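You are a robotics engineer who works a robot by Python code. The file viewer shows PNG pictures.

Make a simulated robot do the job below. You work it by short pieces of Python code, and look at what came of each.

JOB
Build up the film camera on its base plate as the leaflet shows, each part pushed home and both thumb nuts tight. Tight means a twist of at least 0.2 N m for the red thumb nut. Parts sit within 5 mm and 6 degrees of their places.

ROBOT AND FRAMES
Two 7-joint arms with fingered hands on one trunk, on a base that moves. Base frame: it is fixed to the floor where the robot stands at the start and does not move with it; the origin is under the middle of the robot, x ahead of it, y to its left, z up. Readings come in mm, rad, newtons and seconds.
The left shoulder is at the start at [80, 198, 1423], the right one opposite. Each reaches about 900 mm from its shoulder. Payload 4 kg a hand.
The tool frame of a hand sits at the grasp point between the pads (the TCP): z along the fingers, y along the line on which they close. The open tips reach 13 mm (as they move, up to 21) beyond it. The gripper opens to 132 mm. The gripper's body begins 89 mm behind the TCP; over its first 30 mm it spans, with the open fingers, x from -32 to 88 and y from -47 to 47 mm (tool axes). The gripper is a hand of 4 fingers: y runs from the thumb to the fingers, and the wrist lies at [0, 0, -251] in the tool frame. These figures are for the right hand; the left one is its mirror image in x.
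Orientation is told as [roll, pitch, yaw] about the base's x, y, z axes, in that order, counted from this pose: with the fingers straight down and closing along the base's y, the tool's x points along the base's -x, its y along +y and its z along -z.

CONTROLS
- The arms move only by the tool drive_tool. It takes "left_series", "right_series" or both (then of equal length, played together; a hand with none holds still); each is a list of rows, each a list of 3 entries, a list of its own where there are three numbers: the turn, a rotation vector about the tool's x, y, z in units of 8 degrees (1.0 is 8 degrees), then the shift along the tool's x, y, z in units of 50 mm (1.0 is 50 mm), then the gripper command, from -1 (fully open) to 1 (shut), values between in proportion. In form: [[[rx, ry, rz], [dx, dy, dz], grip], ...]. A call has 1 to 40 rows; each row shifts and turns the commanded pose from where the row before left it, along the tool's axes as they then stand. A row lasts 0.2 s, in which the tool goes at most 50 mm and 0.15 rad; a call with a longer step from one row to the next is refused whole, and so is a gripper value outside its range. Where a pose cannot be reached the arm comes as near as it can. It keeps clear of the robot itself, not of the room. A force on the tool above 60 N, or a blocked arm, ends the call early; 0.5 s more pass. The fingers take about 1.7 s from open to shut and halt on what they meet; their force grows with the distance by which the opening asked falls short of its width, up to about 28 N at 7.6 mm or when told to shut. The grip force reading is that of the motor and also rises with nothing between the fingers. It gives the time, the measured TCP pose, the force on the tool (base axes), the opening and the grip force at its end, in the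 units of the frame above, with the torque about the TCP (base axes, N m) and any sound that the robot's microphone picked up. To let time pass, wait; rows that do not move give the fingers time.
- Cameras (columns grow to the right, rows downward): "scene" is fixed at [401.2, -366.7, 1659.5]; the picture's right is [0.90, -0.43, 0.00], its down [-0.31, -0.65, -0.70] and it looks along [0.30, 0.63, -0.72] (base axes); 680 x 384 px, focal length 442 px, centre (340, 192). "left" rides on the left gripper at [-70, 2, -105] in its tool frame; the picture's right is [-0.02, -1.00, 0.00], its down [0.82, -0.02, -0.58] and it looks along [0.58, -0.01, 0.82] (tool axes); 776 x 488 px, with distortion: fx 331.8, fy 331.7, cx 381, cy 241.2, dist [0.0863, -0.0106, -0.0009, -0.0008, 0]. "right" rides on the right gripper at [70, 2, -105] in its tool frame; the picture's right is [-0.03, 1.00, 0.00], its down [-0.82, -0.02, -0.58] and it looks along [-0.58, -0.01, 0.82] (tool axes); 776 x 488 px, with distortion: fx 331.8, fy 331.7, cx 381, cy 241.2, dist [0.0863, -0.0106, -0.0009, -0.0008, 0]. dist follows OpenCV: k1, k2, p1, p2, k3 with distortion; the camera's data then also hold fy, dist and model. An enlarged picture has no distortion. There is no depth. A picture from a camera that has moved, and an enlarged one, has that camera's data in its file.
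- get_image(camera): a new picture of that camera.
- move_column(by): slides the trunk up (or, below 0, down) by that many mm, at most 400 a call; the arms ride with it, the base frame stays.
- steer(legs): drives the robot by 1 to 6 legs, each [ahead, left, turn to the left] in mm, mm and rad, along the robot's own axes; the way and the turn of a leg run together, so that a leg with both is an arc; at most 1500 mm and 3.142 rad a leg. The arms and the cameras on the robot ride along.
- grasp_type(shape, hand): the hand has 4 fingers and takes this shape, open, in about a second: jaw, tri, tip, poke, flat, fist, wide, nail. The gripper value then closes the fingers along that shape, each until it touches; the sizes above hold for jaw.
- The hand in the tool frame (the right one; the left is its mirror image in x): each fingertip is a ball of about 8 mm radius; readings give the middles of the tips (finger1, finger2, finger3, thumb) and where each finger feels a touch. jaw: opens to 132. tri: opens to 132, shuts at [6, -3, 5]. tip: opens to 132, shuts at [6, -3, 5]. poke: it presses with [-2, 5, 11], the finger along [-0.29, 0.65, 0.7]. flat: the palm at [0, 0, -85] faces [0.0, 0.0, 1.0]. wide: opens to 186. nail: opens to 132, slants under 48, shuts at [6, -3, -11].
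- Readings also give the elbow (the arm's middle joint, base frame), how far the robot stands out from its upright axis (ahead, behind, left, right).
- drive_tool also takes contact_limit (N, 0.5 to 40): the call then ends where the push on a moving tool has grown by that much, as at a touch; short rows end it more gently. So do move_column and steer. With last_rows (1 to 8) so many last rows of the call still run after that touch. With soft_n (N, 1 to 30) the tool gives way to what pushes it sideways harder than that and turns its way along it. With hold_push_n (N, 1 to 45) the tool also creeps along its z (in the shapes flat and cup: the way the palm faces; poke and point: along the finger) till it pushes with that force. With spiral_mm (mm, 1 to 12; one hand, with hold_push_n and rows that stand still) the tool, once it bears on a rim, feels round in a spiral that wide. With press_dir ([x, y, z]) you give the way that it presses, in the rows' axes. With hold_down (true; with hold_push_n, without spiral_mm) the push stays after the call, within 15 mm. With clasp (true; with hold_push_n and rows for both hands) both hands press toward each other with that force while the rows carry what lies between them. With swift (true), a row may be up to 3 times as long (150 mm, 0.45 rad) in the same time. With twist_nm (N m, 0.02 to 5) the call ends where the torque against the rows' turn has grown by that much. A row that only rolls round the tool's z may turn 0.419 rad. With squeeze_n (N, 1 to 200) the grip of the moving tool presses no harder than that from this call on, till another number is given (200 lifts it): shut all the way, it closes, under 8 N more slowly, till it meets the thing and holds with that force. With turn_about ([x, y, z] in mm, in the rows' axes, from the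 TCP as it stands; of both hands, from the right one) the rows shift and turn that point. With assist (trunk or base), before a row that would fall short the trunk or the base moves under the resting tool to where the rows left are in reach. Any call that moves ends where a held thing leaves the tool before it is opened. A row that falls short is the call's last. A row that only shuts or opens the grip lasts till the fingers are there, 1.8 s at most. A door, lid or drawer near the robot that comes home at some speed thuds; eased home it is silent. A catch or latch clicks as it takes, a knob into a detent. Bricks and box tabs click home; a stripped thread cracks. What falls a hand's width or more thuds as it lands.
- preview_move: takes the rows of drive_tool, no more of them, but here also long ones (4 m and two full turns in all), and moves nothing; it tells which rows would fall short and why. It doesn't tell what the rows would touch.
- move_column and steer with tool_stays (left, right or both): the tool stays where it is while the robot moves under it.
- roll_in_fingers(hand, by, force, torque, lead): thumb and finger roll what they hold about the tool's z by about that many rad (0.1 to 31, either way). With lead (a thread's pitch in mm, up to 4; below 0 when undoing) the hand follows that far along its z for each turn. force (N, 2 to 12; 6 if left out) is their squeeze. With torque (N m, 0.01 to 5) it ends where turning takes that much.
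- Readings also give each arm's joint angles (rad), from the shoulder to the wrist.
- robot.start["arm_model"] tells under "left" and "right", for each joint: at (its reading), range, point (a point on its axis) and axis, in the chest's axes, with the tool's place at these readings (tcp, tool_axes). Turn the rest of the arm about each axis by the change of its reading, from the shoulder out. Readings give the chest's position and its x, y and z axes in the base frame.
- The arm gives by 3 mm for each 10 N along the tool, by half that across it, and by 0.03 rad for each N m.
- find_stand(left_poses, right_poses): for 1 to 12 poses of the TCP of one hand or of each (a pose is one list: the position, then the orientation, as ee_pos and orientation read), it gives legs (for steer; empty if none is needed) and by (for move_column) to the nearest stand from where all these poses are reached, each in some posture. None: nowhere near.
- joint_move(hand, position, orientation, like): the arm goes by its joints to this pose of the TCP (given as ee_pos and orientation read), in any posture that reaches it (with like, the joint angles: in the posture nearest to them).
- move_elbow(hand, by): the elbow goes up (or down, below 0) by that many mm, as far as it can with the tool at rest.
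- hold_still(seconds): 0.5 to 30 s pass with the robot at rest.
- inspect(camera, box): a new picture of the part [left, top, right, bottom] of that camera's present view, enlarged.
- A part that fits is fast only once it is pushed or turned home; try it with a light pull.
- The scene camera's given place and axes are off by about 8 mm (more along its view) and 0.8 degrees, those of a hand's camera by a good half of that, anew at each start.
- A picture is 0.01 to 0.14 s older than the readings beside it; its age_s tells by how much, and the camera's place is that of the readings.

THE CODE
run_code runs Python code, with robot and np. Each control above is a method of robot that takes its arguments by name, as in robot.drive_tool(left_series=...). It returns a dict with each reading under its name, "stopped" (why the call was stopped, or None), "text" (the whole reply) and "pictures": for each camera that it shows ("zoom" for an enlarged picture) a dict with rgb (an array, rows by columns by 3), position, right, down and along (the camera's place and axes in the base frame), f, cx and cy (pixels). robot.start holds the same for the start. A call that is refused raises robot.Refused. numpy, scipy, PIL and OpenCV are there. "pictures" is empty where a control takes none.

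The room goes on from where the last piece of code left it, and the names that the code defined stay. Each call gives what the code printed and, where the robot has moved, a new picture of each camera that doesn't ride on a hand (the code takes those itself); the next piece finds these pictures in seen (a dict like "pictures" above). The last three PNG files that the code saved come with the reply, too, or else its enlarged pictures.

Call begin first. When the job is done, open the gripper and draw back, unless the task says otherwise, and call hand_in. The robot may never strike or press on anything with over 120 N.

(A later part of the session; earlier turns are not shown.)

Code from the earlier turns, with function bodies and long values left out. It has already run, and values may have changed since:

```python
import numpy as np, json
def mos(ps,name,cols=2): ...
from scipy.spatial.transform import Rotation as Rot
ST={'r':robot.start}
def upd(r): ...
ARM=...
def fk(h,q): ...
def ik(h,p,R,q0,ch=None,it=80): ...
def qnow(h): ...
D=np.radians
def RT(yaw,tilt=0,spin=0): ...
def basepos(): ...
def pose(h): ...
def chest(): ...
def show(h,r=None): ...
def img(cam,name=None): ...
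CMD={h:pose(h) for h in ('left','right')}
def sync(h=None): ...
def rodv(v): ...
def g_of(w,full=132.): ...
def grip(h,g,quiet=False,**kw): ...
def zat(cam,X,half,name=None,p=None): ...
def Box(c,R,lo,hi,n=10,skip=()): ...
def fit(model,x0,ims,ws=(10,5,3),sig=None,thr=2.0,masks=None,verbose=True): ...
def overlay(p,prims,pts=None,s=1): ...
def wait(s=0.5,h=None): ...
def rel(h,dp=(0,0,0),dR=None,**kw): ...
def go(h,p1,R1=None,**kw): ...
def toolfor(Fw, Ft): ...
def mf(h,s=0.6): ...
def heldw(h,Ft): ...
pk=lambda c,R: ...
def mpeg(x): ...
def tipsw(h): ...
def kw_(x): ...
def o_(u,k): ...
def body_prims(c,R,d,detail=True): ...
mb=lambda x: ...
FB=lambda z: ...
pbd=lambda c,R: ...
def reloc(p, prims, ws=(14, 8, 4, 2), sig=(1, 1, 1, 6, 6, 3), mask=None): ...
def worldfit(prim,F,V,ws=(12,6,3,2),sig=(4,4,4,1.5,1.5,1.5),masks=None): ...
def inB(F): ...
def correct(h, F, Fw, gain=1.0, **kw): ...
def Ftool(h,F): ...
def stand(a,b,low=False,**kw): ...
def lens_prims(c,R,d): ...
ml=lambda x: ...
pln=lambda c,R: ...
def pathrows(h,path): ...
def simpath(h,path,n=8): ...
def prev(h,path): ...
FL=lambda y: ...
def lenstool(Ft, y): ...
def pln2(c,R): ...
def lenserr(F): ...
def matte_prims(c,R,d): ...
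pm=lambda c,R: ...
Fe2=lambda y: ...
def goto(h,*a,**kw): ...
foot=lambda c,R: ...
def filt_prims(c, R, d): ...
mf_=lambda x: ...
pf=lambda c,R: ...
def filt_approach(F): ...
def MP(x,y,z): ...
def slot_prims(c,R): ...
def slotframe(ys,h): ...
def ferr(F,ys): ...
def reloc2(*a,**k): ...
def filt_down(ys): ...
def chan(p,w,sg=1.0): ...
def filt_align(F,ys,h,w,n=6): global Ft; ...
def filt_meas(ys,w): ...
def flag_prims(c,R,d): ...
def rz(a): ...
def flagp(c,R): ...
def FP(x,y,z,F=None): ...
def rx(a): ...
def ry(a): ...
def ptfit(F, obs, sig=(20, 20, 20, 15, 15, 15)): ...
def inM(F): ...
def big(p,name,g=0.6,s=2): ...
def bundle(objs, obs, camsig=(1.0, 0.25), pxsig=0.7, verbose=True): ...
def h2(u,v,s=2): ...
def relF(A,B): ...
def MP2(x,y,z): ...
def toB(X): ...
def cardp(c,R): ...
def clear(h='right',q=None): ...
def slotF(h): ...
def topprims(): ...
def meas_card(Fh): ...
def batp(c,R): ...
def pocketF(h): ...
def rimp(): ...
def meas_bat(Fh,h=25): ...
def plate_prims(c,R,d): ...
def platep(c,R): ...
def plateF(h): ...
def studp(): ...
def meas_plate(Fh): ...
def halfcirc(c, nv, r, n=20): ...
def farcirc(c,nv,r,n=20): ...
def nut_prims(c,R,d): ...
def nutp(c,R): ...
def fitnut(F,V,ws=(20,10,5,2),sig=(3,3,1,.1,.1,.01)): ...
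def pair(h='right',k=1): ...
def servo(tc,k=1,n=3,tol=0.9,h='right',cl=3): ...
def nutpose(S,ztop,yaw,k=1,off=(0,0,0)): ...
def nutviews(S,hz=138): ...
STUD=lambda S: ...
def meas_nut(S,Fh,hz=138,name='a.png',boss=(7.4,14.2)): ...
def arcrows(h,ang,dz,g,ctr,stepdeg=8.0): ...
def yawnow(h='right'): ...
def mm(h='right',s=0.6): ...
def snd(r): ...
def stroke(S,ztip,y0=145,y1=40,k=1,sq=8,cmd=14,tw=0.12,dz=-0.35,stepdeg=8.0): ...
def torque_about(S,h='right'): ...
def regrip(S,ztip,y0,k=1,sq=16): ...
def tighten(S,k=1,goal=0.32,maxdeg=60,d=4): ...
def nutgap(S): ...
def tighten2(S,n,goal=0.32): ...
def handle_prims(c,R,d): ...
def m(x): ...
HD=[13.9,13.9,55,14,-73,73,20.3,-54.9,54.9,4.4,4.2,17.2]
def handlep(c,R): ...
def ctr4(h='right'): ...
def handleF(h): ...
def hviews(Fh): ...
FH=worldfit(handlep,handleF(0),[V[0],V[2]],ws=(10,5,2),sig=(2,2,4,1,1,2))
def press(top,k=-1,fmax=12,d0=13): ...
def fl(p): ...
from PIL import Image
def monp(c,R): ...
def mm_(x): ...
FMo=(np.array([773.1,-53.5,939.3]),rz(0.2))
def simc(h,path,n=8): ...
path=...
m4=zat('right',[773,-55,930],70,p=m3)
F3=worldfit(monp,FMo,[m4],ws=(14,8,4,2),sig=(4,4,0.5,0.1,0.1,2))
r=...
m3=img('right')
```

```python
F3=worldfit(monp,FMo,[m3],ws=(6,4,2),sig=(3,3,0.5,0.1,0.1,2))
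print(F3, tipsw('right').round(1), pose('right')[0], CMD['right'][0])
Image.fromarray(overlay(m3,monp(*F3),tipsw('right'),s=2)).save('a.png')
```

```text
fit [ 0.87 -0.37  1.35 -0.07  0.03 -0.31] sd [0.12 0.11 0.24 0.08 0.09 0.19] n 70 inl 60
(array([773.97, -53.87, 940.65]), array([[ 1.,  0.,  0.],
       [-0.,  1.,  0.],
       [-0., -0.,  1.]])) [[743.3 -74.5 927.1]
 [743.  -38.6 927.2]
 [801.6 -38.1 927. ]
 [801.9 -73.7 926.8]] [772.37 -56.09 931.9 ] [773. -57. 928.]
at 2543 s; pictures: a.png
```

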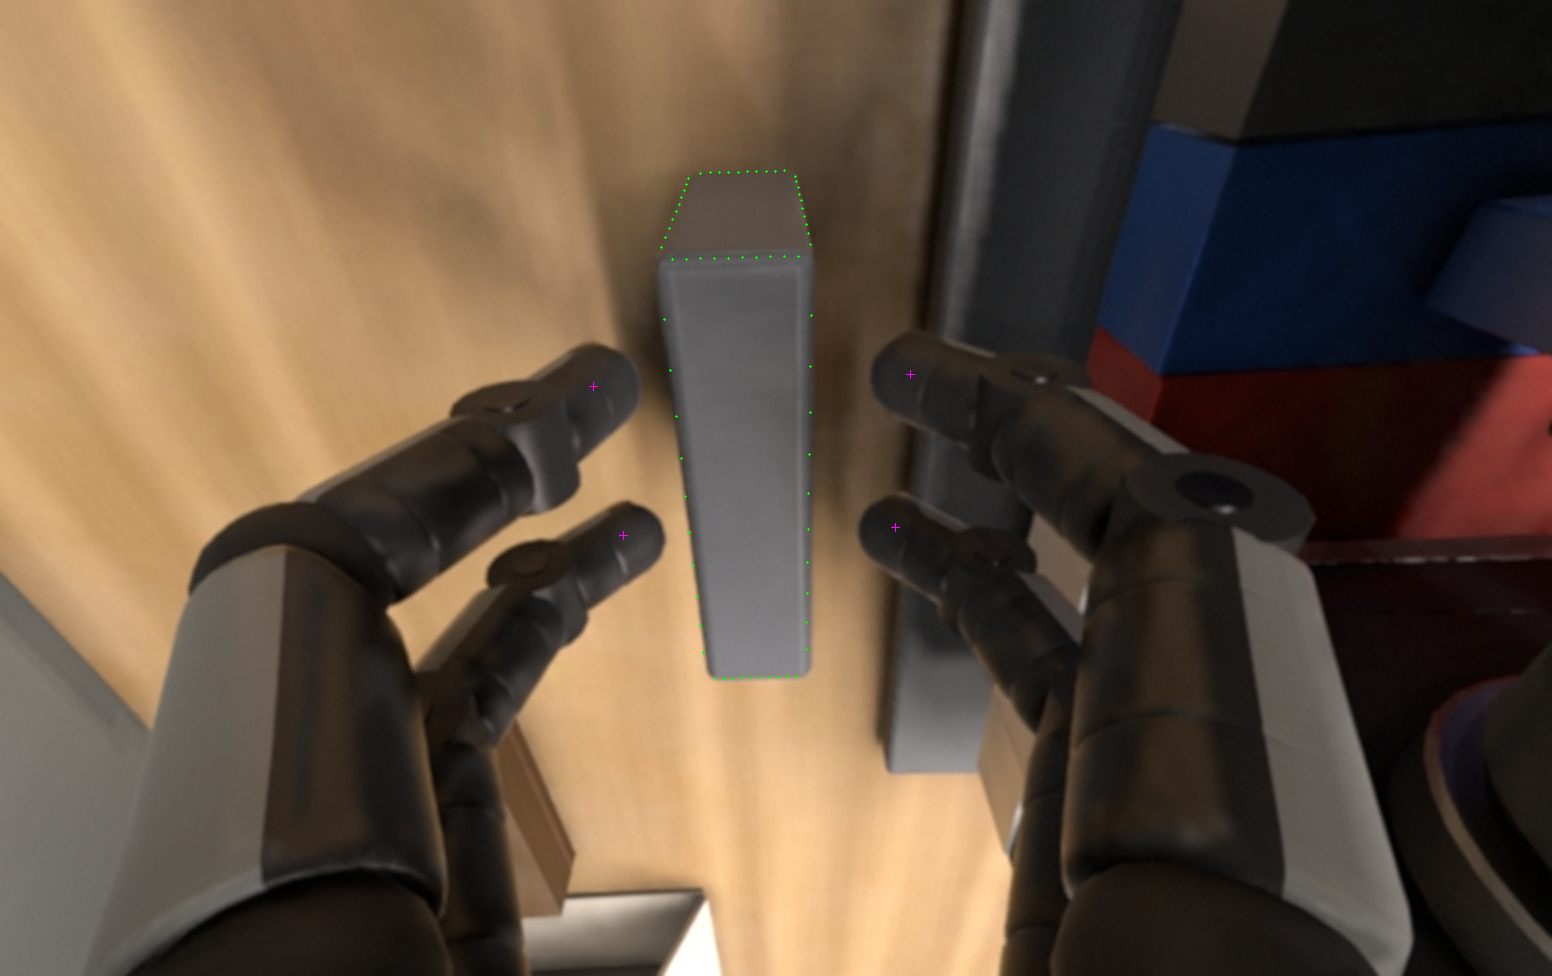

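```python
rel('right',[1.5,1.5,-2],step=2,quiet=True);wait(.5);print(tipsw('right').round(1))
grip('right',g_of(30),quiet=True)
r=grip('right',g_of(2),squeeze_n=7);print(r.get('right_touch'))
r=grip('right',g_of(0),squeeze_n=16);print(r.get('right_touch'))
print(mf('right'),tipsw('right').round(1))
m5=img('right')
F5=worldfit(monp,F3,[m5],ws=(6,4,2),sig=(3,3,0.5,1,1,2));print(F5)
Image.fromarray(overlay(m5,monp(*F5),tipsw('right'),s=2)).save('a.png')
```

```text
[[744.1 -72.4 923.4]
 [743.8 -36.5 923.5]
 [802.4 -36.  923.3]
 [802.7 -71.6 923.1]]
R t 2547.0 p [773.4 -54.1 928. ] z[-0.001, -0.002, -1.0] y[-1.0, 0.0, 0.001] F [-0.1 -0.1  0.5] M [-0.04 -0.    0.01] op 19.7 gf 6.8 q [-0.24  0.7   0.25  0.57  2.56  1.83 -0.33] el [ 476. -128. 1232.] 
[[17.5, 13.2, 5.5], [-18.5, 13.2, 5.4], [-18.0, -10.3, 4.9], [18.2, -11.3, 4.9]]
R t 2547.7 p [773.1 -54.1 927.6] z[-0.001, -0.002, -1.0] y[-1.0, 0.0, 0.001] F [-0.   0.4  1.3] M [ 0.01 -0.02  0.01] op 20.5 gf 16.2 q [-0.24  0.7   0.25  0.57  2.56  1.83 -0.33] el [ 476. -128. 1232.] 
[[18.1, 11.7, 5.3], [-17.4, 12.4, 5.0], [-17.9, -12.6, 3.9], [18.5, -11.9, 5.2]]
[-0.19 -0.2  -0.06] [[756.5 -72.1 922.7]
 [754.8 -35.7 922.5]
 [789.7 -35.8 923.7]
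 [790.1 -72.4 922.2]]
fit [-0.49  0.32 -0.4   0.35  0.21 -0.09] sd [0.11 0.09 0.19 0.12 0.28 0.19] n 70 inl 62
(array([773.48, -53.55, 940.25]), array([[ 1.,  0.,  0.],
       [-0.,  1., -0.],
       [-0.,  0.,  1.]]))
at 2548 s; pictures: scene, a.png
```

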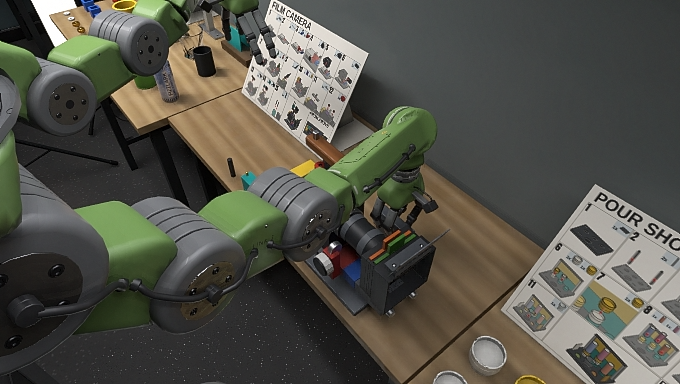

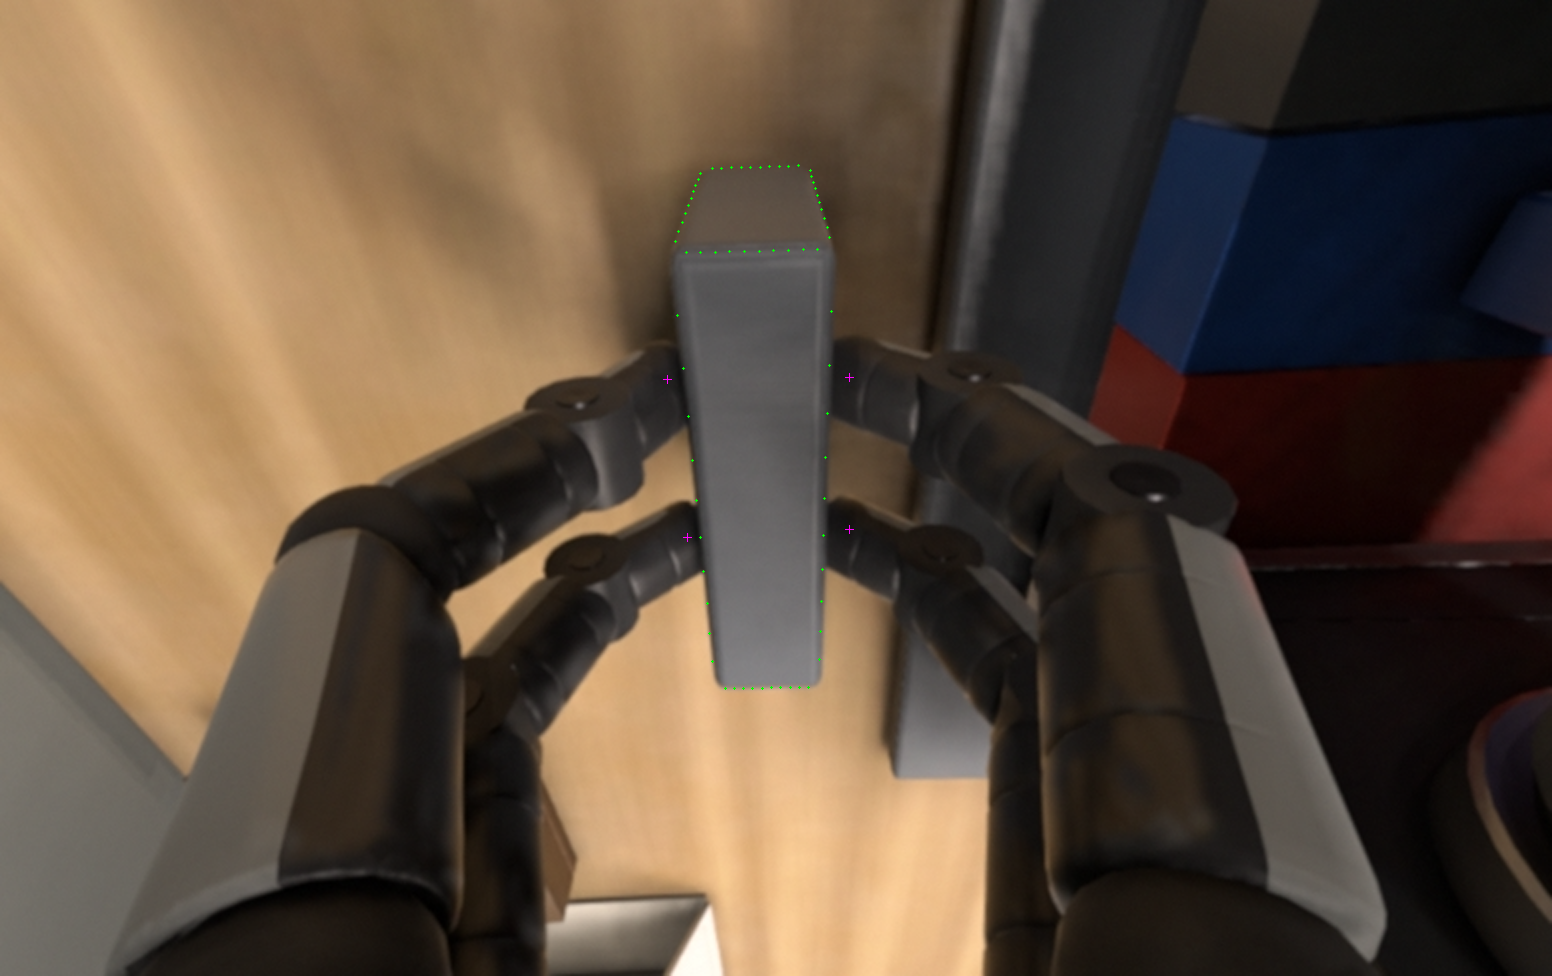

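```python
FtM=Ftool('right',F5);print(FtM)
rel('right',[0,0,25],step=5,quiet=True);print(mf('right'))
goto('right',[790,-56,1100],RT(90),step=20,quiet=True);print(mf('right'),clear());show('right')
m6=img('right')
F6=worldfit(monp,heldw('right',FtM),[m6],ws=(6,4,2),sig=(2,2,2,2,2,2));print(relF(heldw('right',FtM),F6))
simc('right',[([790,-56,1240],RT(90)),([790,-56,1240],RT(0)),([790,-56,1240],RT(-90))])
simc('right',[([790,-56,1240],RT(90)),([790,-56,1240],RT(180)),([790,-56,1240],RT(270))])
zs=zat('scene',F6[0]-[0,0,40],70,name='z.png')
```

```text
(array([ -0.45,  -0.29, -12.56]), array([[ 0.  , -1.  ,  0.01],
       [-1.  , -0.  , -0.  ],
       [ 0.  , -0.01, -1.  ]]))
[ 0.07  0.24 -1.55]
[ 0.15  0.04 -1.76] {'body': 219, 'top': 204, 'post': 220, 'matte': 170, 'flag': 143, 'lens': 223, 'handle': 155, 'shoes': 144}
R t 2553.6 p [ 788.4  -53.8 1101.6] z[-0.001, -0.002, -1.0] y[-1.0, 0.0, 0.001] F [ 0.4 -1.  -1.6] M [-0.01  0.    0.01] op 19.6 gf 15.8 q [-0.24  0.71  0.63  0.54  2.22  2.41 -0.68] el [ 490. -128. 1298.] 
fit [-0.13 -0.46 -1.45 -0.46 -0.46  0.13] sd [0.11 0.09 0.21 0.12 0.26 0.19] n 70 inl 61
(array([-0.12, -0.47, -1.45]), array([-0.45, -0.46,  0.13]))
  sim [ 790.  -56. 1240.] [-0.23  0.93  0.85  0.23  2.01  2.68 -0.9 ] el [ 506. -124. 1395.] err 0.001 flag 149
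  sim [ 790.  -56. 1240.] [-0.23  0.93  0.77  0.36  1.87  2.83  0.54] el [ 511. -123. 1382.] err 0.001 flag 213
  sim [ 790.  -56. 1240.] [-0.23  0.93  0.77  0.36  1.87  2.83  2.11] el [ 511. -123. 1382.] err 0.001 flag 213
  sim [ 790.  -56. 1240.] [-0.23  0.93  0.85  0.23  2.01  2.68 -0.9 ] el [ 506. -124. 1395.] err 0.001 flag 149
  sim [ 790.  -56. 1240.] [-0.23  0.96  0.92  0.06  2.13  2.53 -2.34] el [ 501. -125. 1414.] err 0.000 flag 232
  sim [ 790.  -56. 1240.] [-0.37  0.39  1.48  0.06  2.38  1.93 -2.97] el [ 422. -114. 1354.] err 0.641 shoes 219
at 2554 s; pictures: scene, z.png
```

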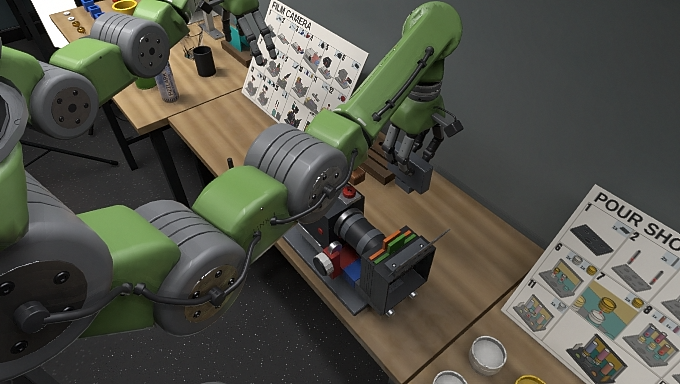

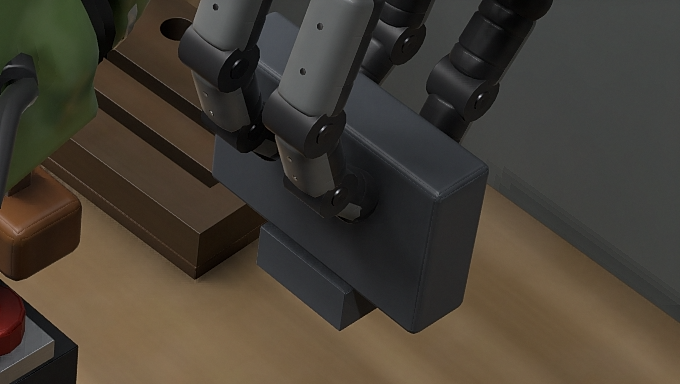

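```python
FtM=Ftool('right',F6)
goto('right',[800,-56,1170],RT(90),step=25,quiet=True)
prev('right',[([800,-56,1200],RT(0)),([800,-56,1228],RT(-90))])
goto('right',[800,-56,1200],RT(0),rstep=0.12,quiet=True)
goto('right',[800,-56,1228],RT(-90),rstep=0.12,quiet=True)
print(mf('right'));show('right')
m7=img('right')
F7=worldfit(monp,heldw('right',FtM),[m7],ws=(6,4,2),sig=(2,2,2,2,2,2));print(relF(heldw('right',FtM),F7))
Image.fromarray(overlay(m7,monp(*F7),s=2)).save('a.png')
```

```text
sim [ 800.  -56. 1200.] [-0.23  0.94  0.52  0.6   1.87  2.83  0.53] el [ 521. -121. 1342.] err 0.001
  sim [ 800.  -56. 1228.] [-0.23  0.98  0.61  0.47  1.87  2.83  2.1 ] el [ 521. -122. 1370.] err 0.001
16 every row is in reach
[-0.62 -0.04 -1.81]
R t 2562.4 p [ 798.4  -54.9 1228.1] z[0.002, -0.007, -1.0] y[1.0, 0.002, 0.002] F [ 0.5 -0.3 -1.7] M [-0.02  0.    0.  ] op 19.8 gf 15.8 q [-0.23  0.93  0.74  0.34  2.    2.68  2.24] el [ 512. -125. 1387.] 
fit [ 1.15 -1.21  1.15 -0.65  0.62 -0.72] sd [0.13 0.1  0.21 0.12 0.3  0.24] n 70 inl 58
(array([-1.14,  1.22,  1.15]), array([ 0.65, -0.63, -0.72]))
at 2562 s; pictures: scene, a.png
```

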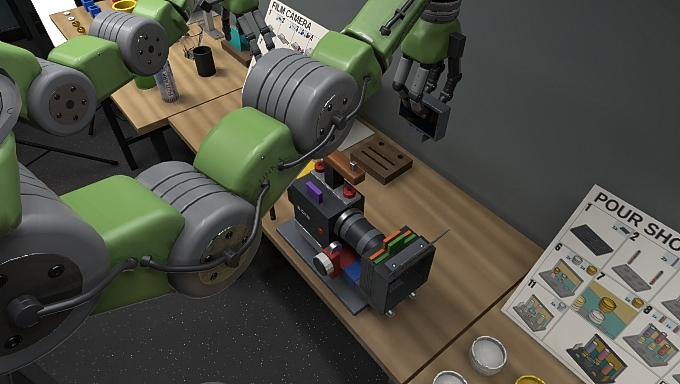

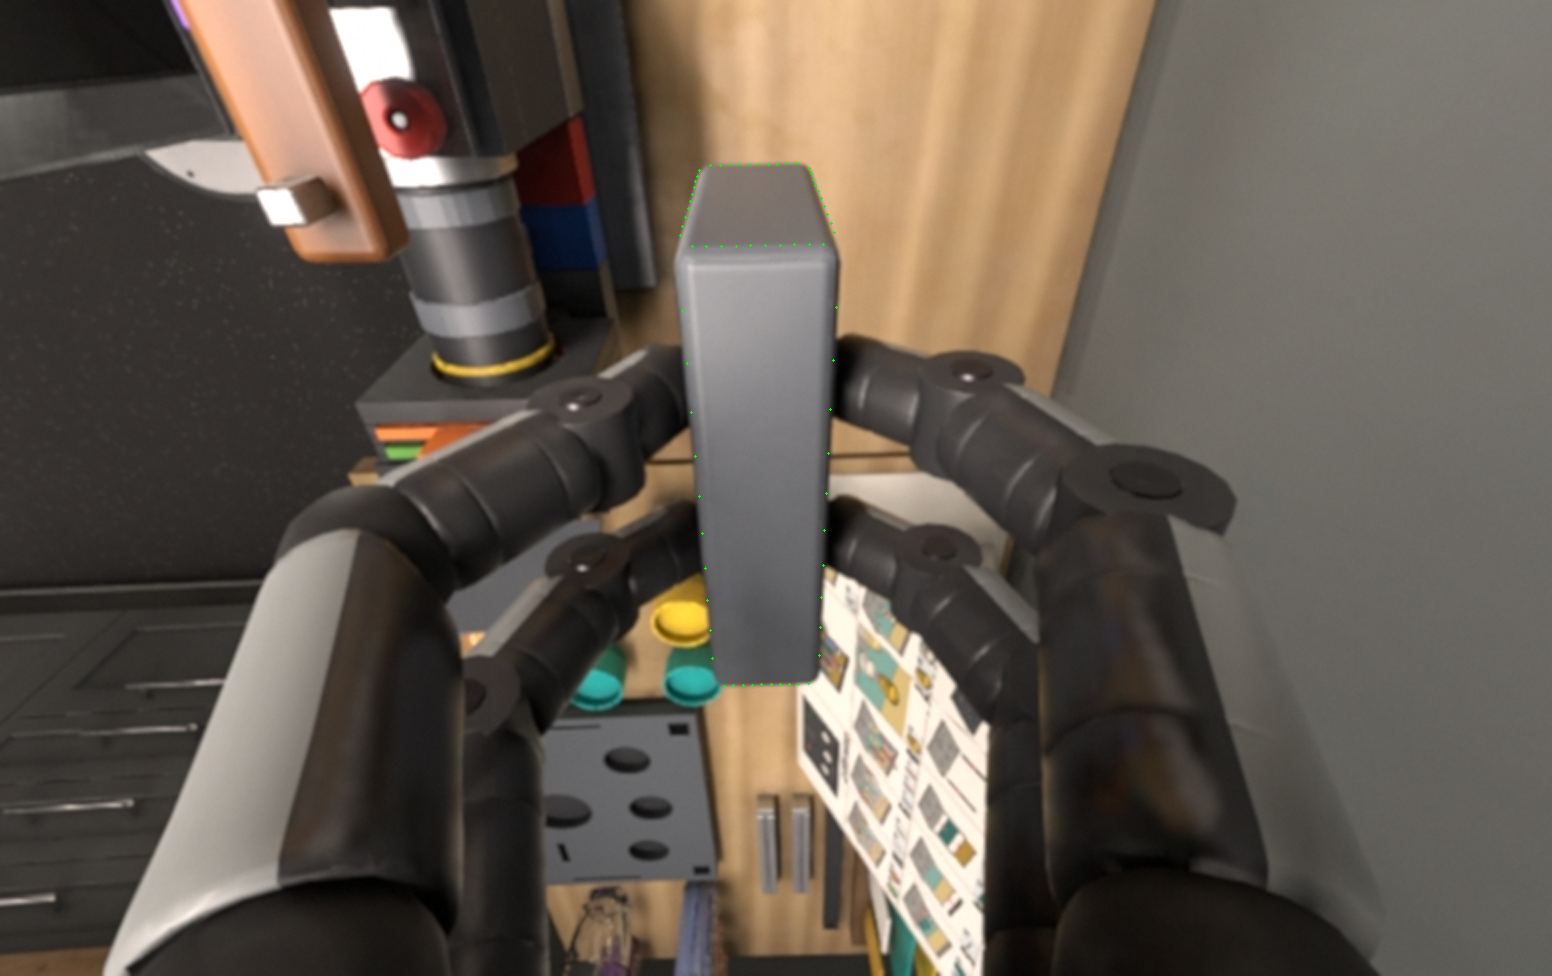

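```python
FtM=Ftool('right',F7)
goto('left',[700,230,1230.],RT(-20,30,170),quiet=True)
r=stand(139,170);print(r['stopped'],basepos())
goto('right',pose('right')[0]+[10,0,12],RT(-90),quiet=True);show('right')
r=stand(45,170);print(r['stopped'],basepos())
wait(1);sync('right');sync('left');show('right');show('left')
simc('right',[([673,-26,1240],RT(-90)),([673,-26,1189],RT(-90))])
```

```text
base [137.81 175.83  -0.14] None chest [ 143.34  169.76 1433.9 ]
None [137.81 175.83  -0.14]
R t 2568.2 p [ 808.3  111.7 1244.4] z[0.002, -0.005, -1.0] y[1.0, -0.001, 0.002] F [ 0.4 -0.4 -1.2] M [-0.03  0.03  0.  ] op 19.6 gf 15.6 q [-0.23  1.05  0.63  0.32  2.02  2.66  2.25] el [ 518.   44. 1402.] 
base [ 44.68 165.12   0.15] None chest [  42.47  165.76 1433.1 ]
None [ 44.68 165.12   0.15]
R t 2570.9 p [ 716.5  105.  1245.7] z[0.0, -0.005, -1.0] y[1.0, 0.004, 0.0] F [ 0.1 -0.5 -1.3] M [0.04 0.02 0.  ] op 19.6 gf 15.9 q [-0.23  1.05  0.64  0.32  2.01  2.67  2.25] el [ 426.   38. 1405.] 
L t 2570.9 p [ 608.   393.7 1231.4] z[0.468, -0.174, -0.866] y[-0.199, -0.976, 0.089] F [-0.  -0.1 -0.4] M [0.02 0.05 0.  ] op 131.3 gf 0.1 q [ 0.2  -0.22  1.48  1.14  1.26 -2.5  -0.8 ] el [ 258.  392. 1252.] 
  sim [ 673.  -26. 1240.] [-0.01  0.68  1.2   0.16  1.93  2.77  1.94] el [ 384.  -29. 1387.] err 0.000 shoes 272
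  sim [ 673.  -26. 1189.] [-0.01  0.56  1.12  0.33  2.01  2.68  2.02] el [ 381.  -29. 1344.] err 0.000 shoes 232
at 2571 s; pictures: scene
```

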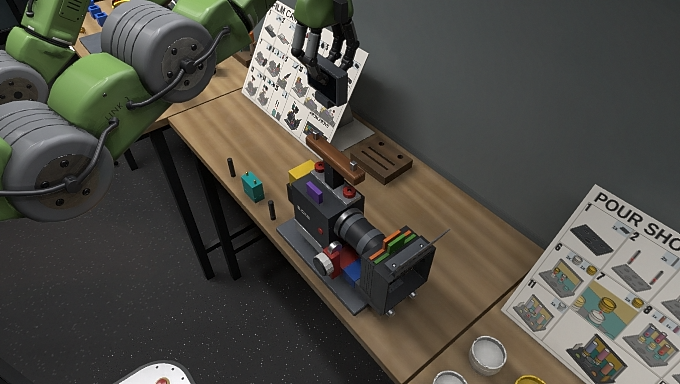

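```python
go('right',[712,-26,1228],RT(-90),step=20)
wait(.6)
m8=img('right')
F8=worldfit(monp,heldw('right',FtM),[m8],ws=(6,4,2),sig=(2,2,2,2,2,2));print(relF(heldw('right',FtM),F8))
H8=worldfit(handlep,FH,[m8],ws=(10,6,3,2),sig=(5,5,1,0.2,0.2,1));print(H8)
s8=zat('scene',[680,0,1150],110)
Image.fromarray(overlay(m8,monp(*F8)+handlep(*H8),s=2)).save('a.png')
Image.fromarray(overlay(s8,monp(*F8)+handlep(*H8),s=2)).save('b.png')
```

```text
R t 2575.6 p [ 711.7  -26.4 1226.8] z[-0.005, 0.005, -1.0] y[1.0, -0.003, -0.005] F [ 0.2 -0.5 -1.5] M [-0.04  0.04  0.  ] op 19.6 gf 16.3 q [-0.01  0.88  0.82  0.31  2.    2.7   2.01] el [ 418.  -30. 1386.] 
fit [-0.25  0.41  2.11  1.05 -0.19 -0.16] sd [0.1  0.11 0.31 0.13 0.31 0.19] n 67 inl 55
(array([ 0.3 , -0.39,  2.11]), array([-1.06,  0.17, -0.14]))
fit [-0.72 -0.4  -0.6   0.07  0.12 -0.33] sd [0.29 0.22 0.64 0.18 0.18 0.29] n 104 inl 54
(array([ 671.69,   28.83, 1047.58]), array([[-1.  , -0.01,  0.  ],
       [ 0.01, -1.  , -0.  ],
       [ 0.  , -0.  ,  1.  ]]))
at 2576 s; pictures: scene, a.png, b.png
```

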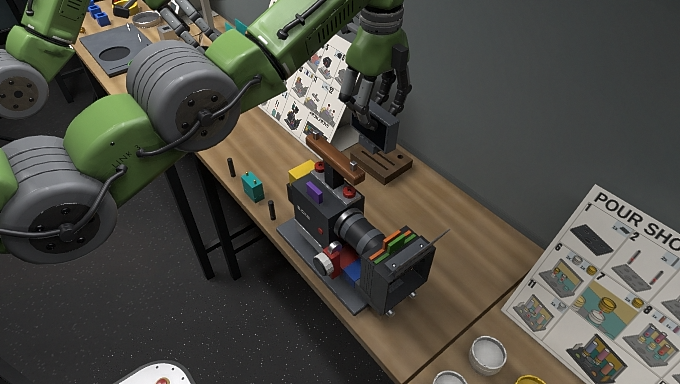

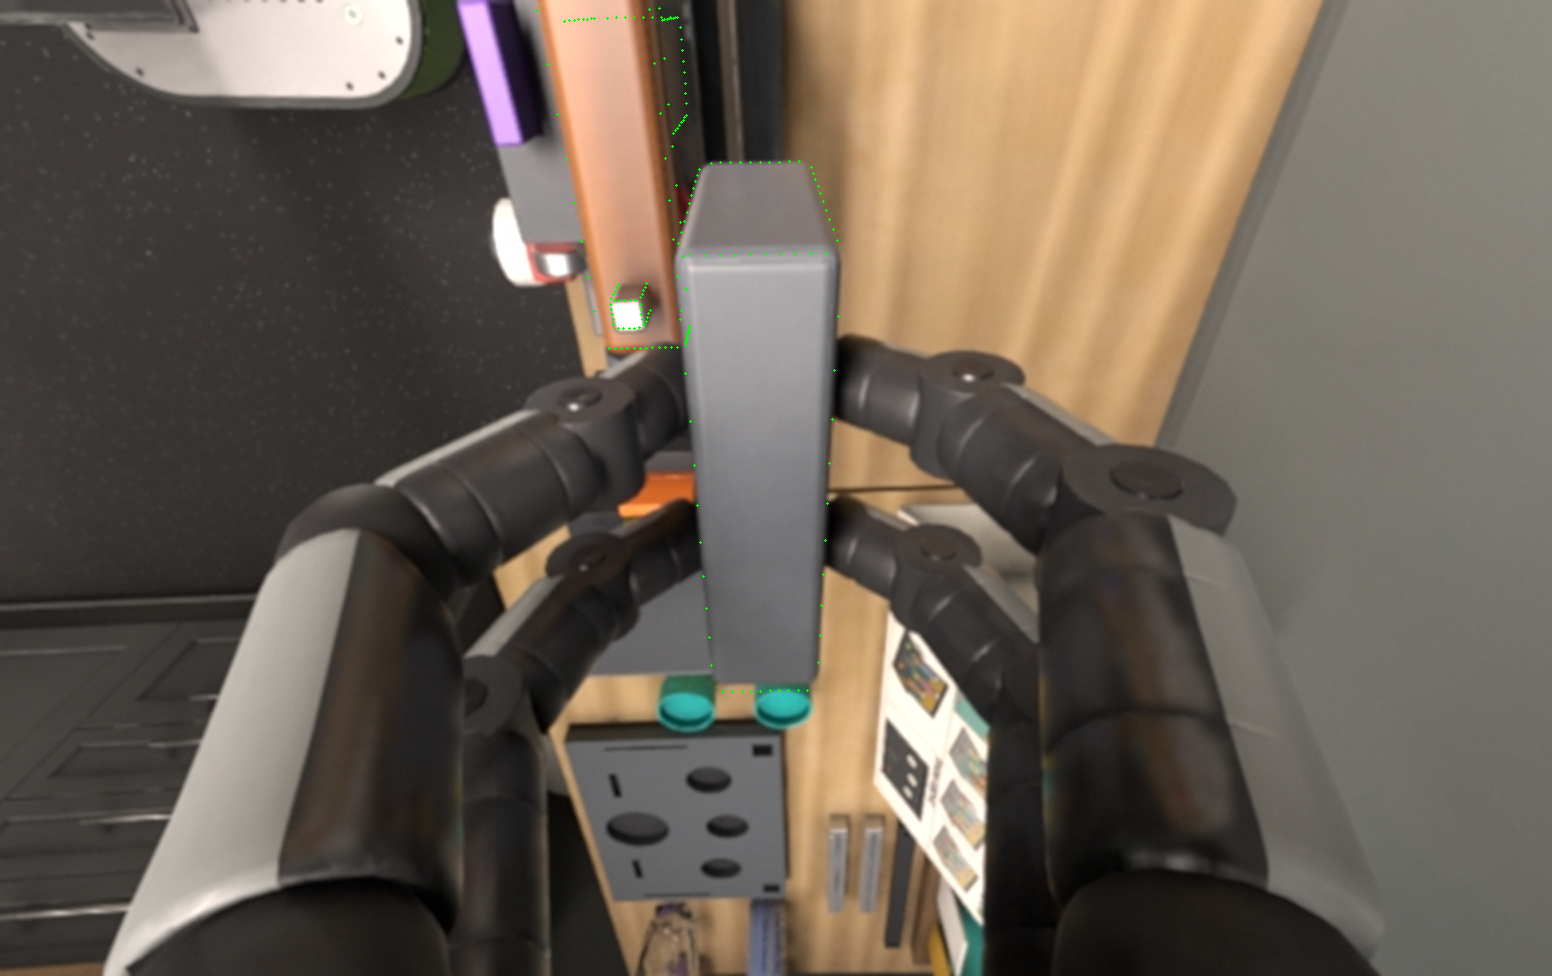

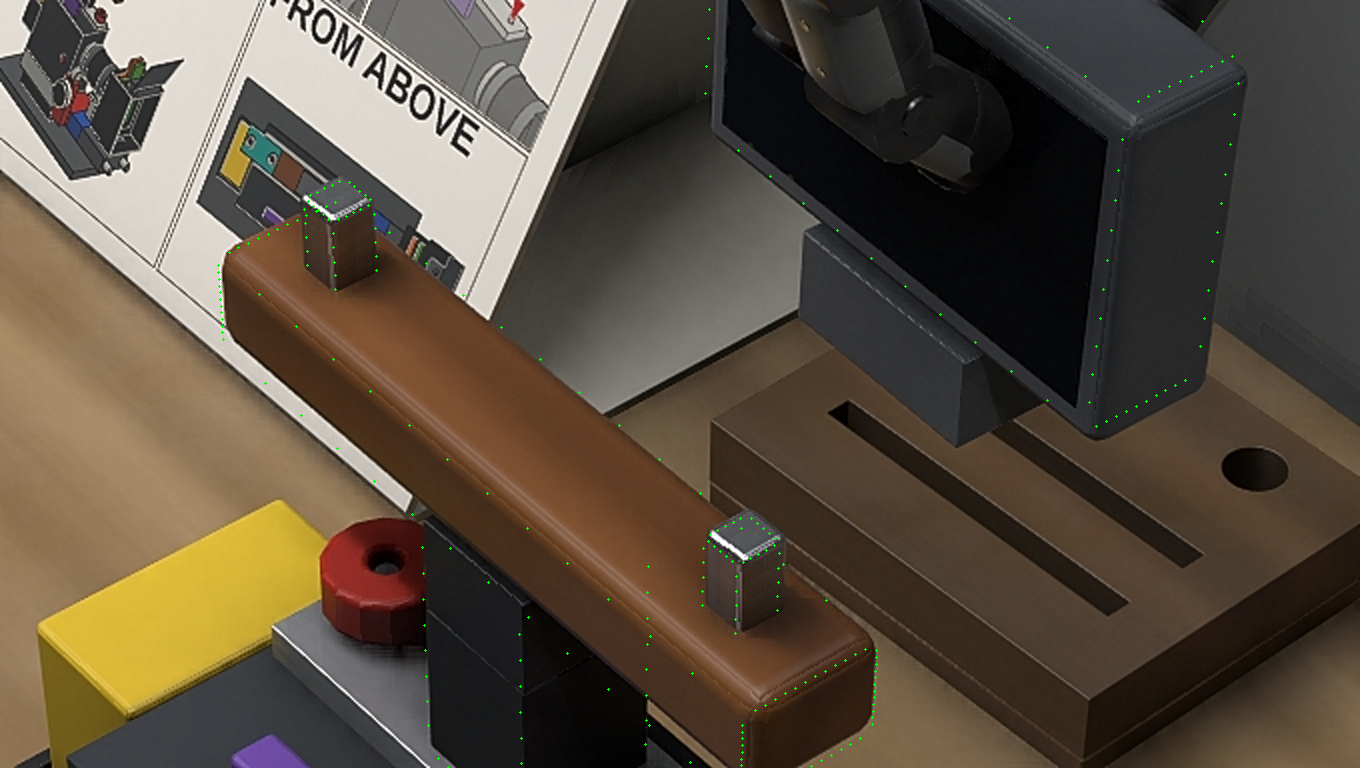

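```python
Fh=heldw('right',FtM)
def mm2(x):
    c=Fh[0]+x[:3];R=rodv(D(x[3:6]))@Fh[1]
    return [Box(c,R,[-x[6],-x[7],-x[8]],[x[6],x[7],0]),Box(c,R,[-x[9],-x[10]+x[12],-x[11]],[x[9],x[10]+x[12],-x[8]],skip=((2,1),))]
x=fit(mm2,[0,0,0,0,0,0,11.25,46.7,61,14,20,78.5,0],[s8,m8],ws=(10,5,3,2),sig=(2,2,2,1,1,1,.3,.5,1,2,3,2,1))
Image.fromarray(overlay(s8,mm2(x),s=2)).save('b.png')
Image.fromarray(overlay(m8,mm2(x),s=2)).save('a.png')
```

```text
fit [-0.56 -0.68 -0.36  1.42 -0.83  0.27 11.   47.17 60.31 12.97 19.59 80.1  -0.24] sd [0.09 0.06 0.13 0.1  0.13 0.1  0.06 0.07 0.19 0.09 0.09 0.22 0.14] n 189 inl 166
at 2576 s; pictures: b.png, a.png
```

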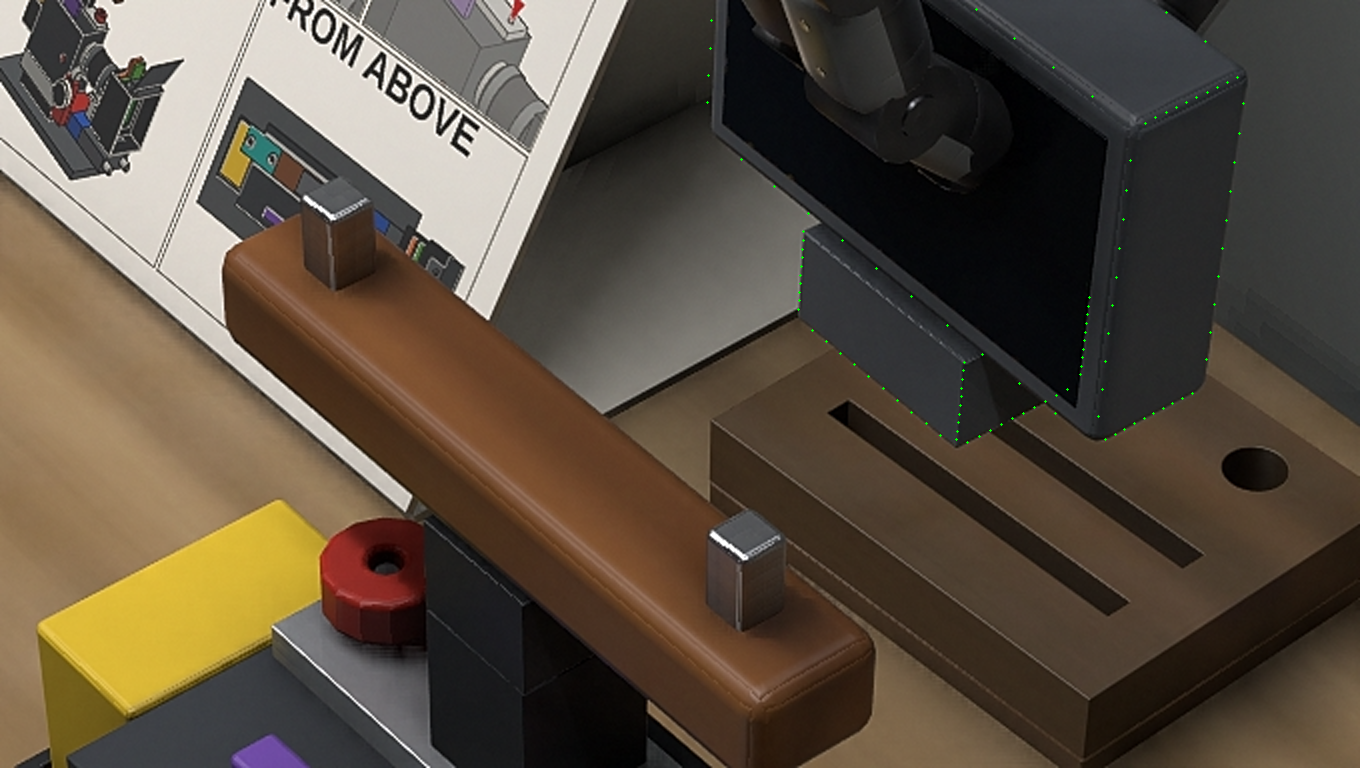

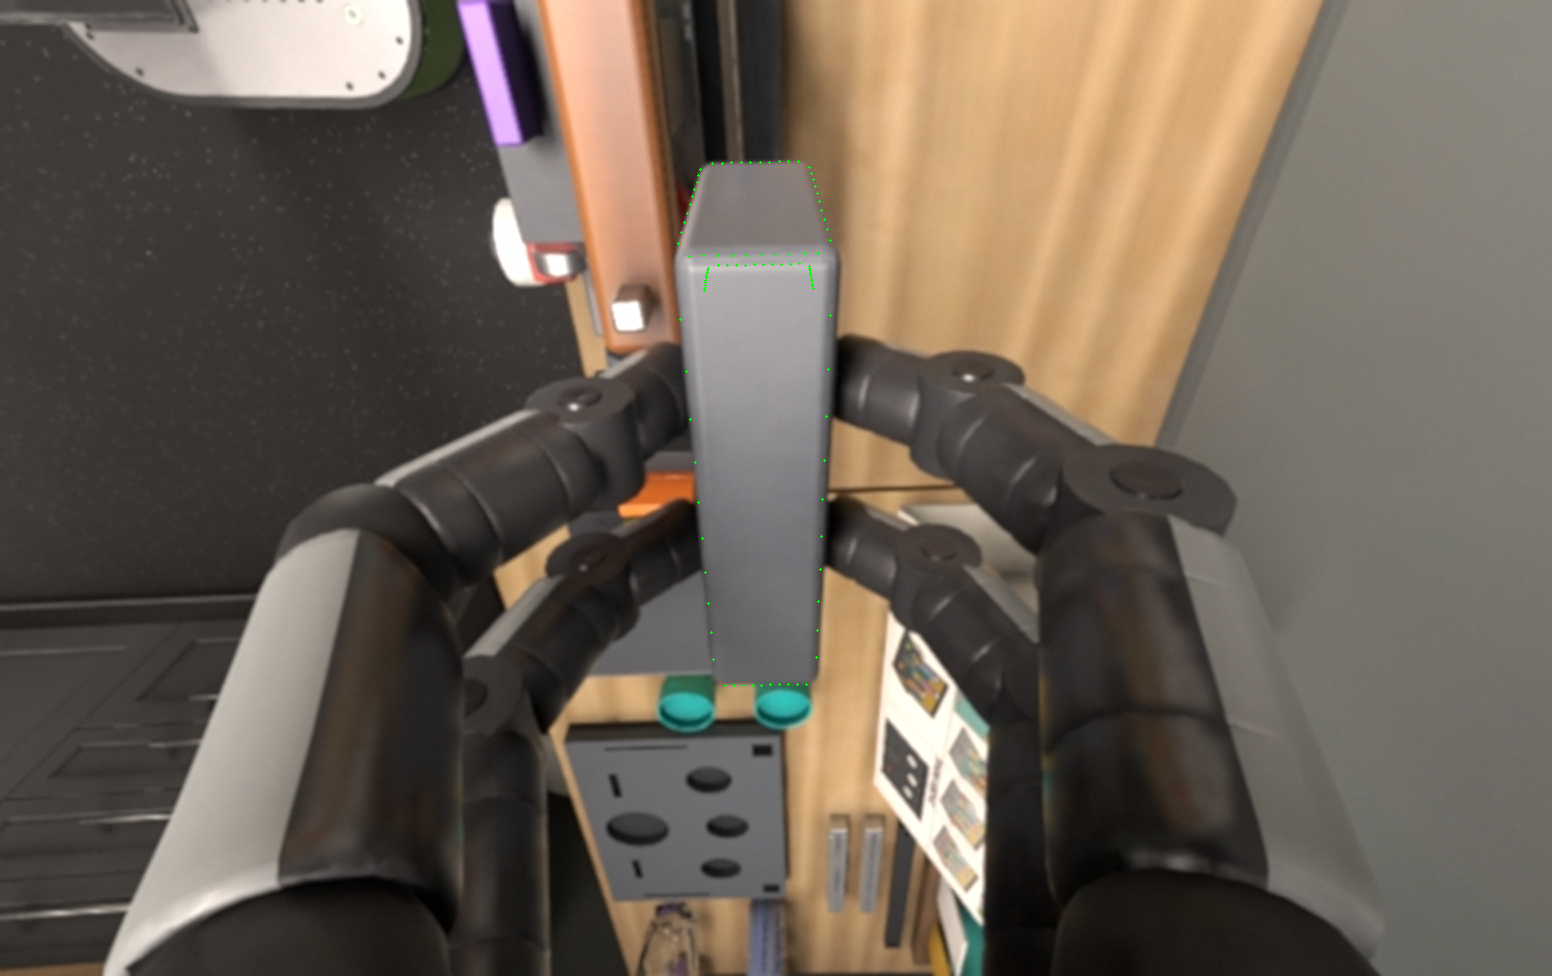

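```python
def monq(c,R):   # frame at the foot's bottom centre
    return [Box(c,R,[-11.2,-47,19],[11.2,47,79.5]),Box(c,R,[-13,-19.7,0],[13,19.7,19],skip=((2,1),))]
def monq_case(c,R): return monq(c,R)[:1]
Fb=(Fh[0]+x[:3],rodv(D(x[3:6]*0.5))@Fh[1]);Fb=(Fb[0]-Fb[1]@[0,0,79.8],Fb[1])
FtM=Ftool('right',Fb);print(FtM)
HH=(np.array([672.0,29.0,1047.9]),FH[1])
def shoe(H,s,dz=0): return (H[0]+H[1]@[0,s*54.9,75.3+dz],H[1])
print(shoe(HH,1),shoe(HH,-1),HD)
pt,Rt=toolfor(shoe(HH,1,17.2+6),FtM);print(pt,Rt.round(3))
goto('right',[pt[0],pt[1],1228],Rt,step=10,quiet=True)
go('right',pt,Rt,step=4)
wait(.6)
m9=img('right');s9=zat('scene',[675,-5,1160],110)
Image.fromarray(overlay(m9,monq_case(*heldw('right',FtM))+handlep(*HH),s=2)).save('a.png')
Image.fromarray(overlay(s9,monq(*heldw('right',FtM))+handlep(*HH),s=2)).save('b.png')
```

```text
(array([-1.72, -0.27, 67.91]), array([[ 0.01, -1.  , -0.  ],
       [-1.  , -0.01,  0.01],
       [-0.01,  0.  , -1.  ]]))
(array([ 671.93,  -25.83, 1123.25]), array([[-1., -0., -0.],
       [ 0., -1.,  0.],
       [-0.,  0.,  1.]])) (array([ 671.96,   83.97, 1123.15]), array([[-1., -0., -0.],
       [ 0., -1.,  0.],
       [-0.,  0.,  1.]])) [13.9, 13.9, 55, 14, -73, 73, 20.3, -54.9, 54.9, 4.4, 4.2, 17.2]
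[ 671.52  -23.87 1214.36] [[-0.01  1.    0.01]
 [ 1.    0.01 -0.  ]
 [-0.    0.01 -1.  ]]
R t 2581.4 p [ 672.2  -23.2 1215. ] z[0.009, -0.005, -1.0] y[1.0, 0.016, 0.009] F [ 0.2 -0.4 -1.3] M [-0.   -0.01  0.  ] op 19.3 gf 15.9 q [-0.01  0.59  1.16  0.3   1.92  2.78  1.92] el [ 377.  -29. 1362.]
at 2582 s; pictures: scene, a.png, b.png
```

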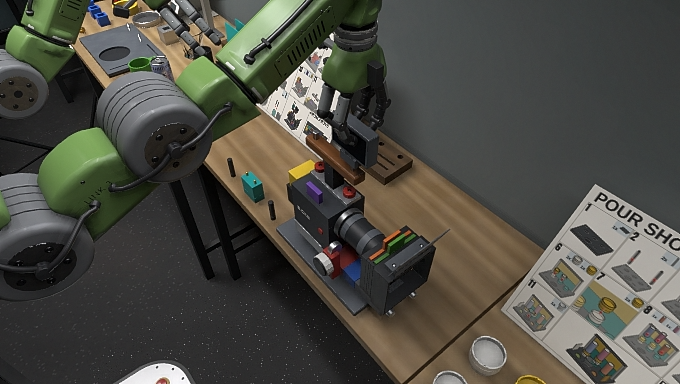

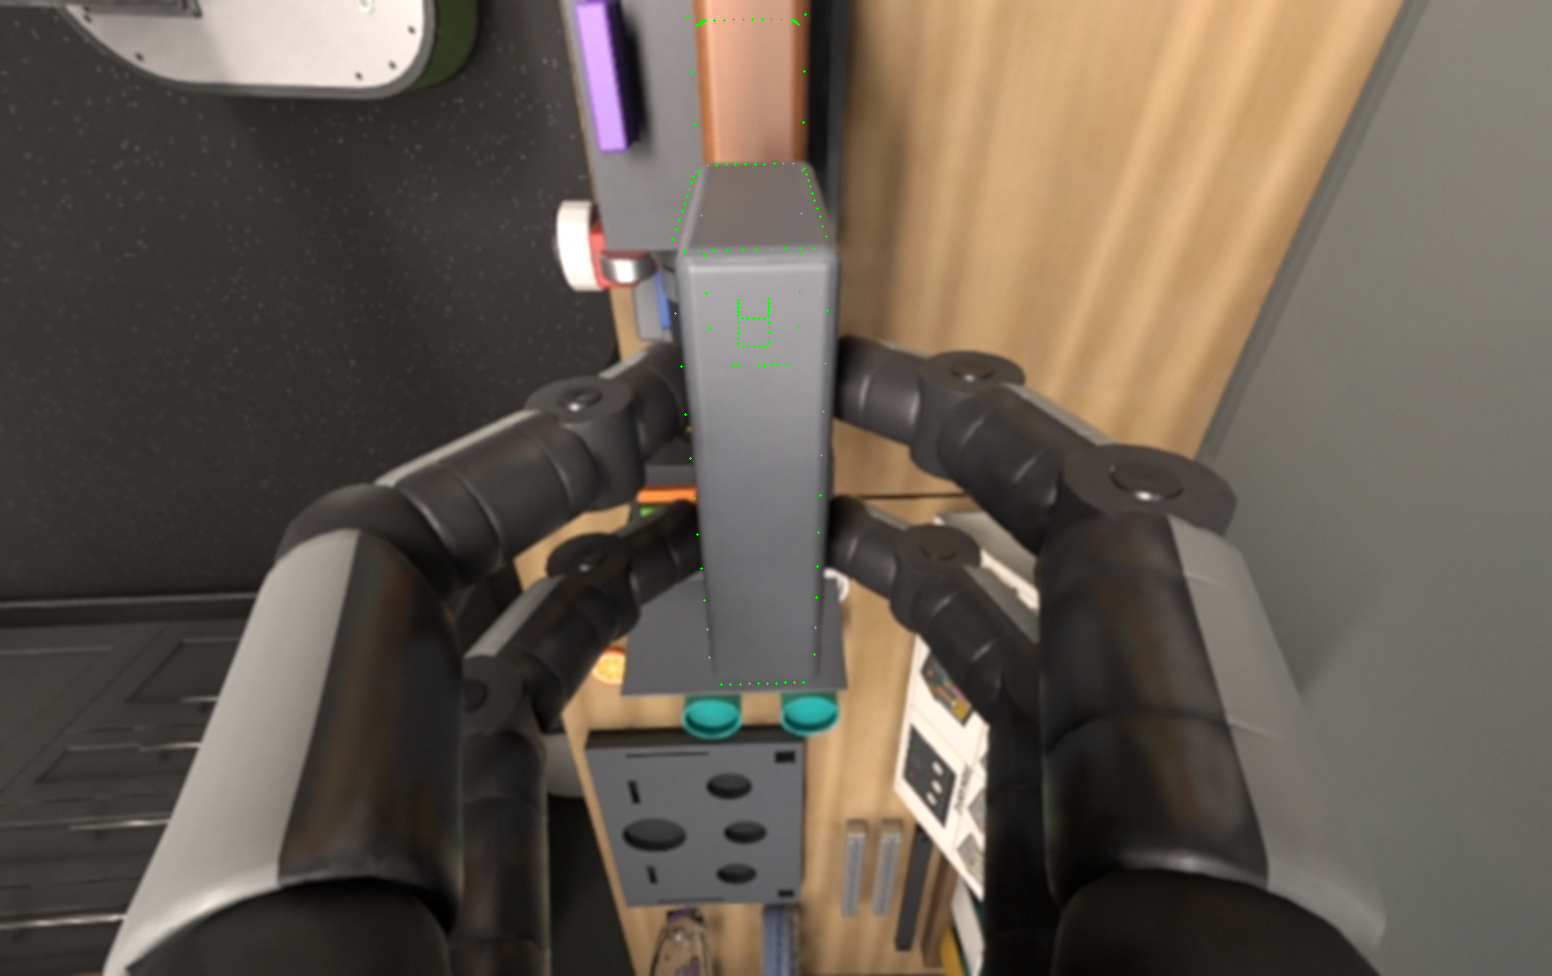

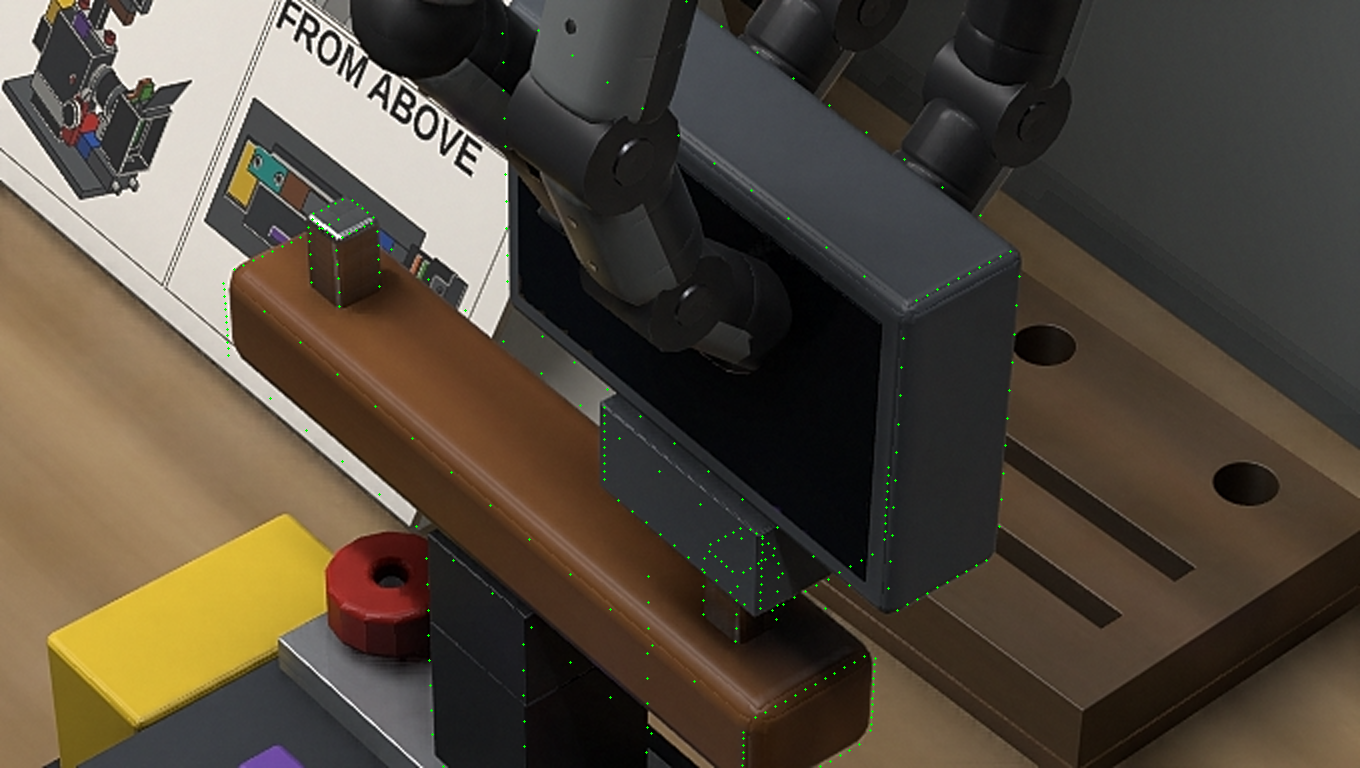

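```python
def off(): return relF(shoe(HH,1),heldw('right',FtM))
print(off())
Fh=heldw('right',FtM);e=shoe(HH,1)[0]-Fh[0];e[2]=-3
rel('right',e,step=2,quiet=True);wait(.5);print(off())
r=rel('right',[0,0,-10],step=1,contact_limit=3,quiet=True);print(r['stopped'],snd(r),mf('right'),off())
s9=zat('scene',[675,-5,1160],110)
Image.fromarray(overlay(s9,monq(*heldw('right',FtM)),s=2)).save('b.png')
```

```text
(array([-0.56, -0.56, 23.54]), array([ 0.1 , -0.02,  0.31]))
(array([ 1.  ,  1.22, 22.24]), array([ 0.1 , -0.02,  0.31]))
None [] [-0.28 -0.51 -1.44] (array([-0.6 , -0.22, 10.65]), array([ 0.22, -0.02,  0.31]))
at 2586 s; pictures: scene, b.png
```

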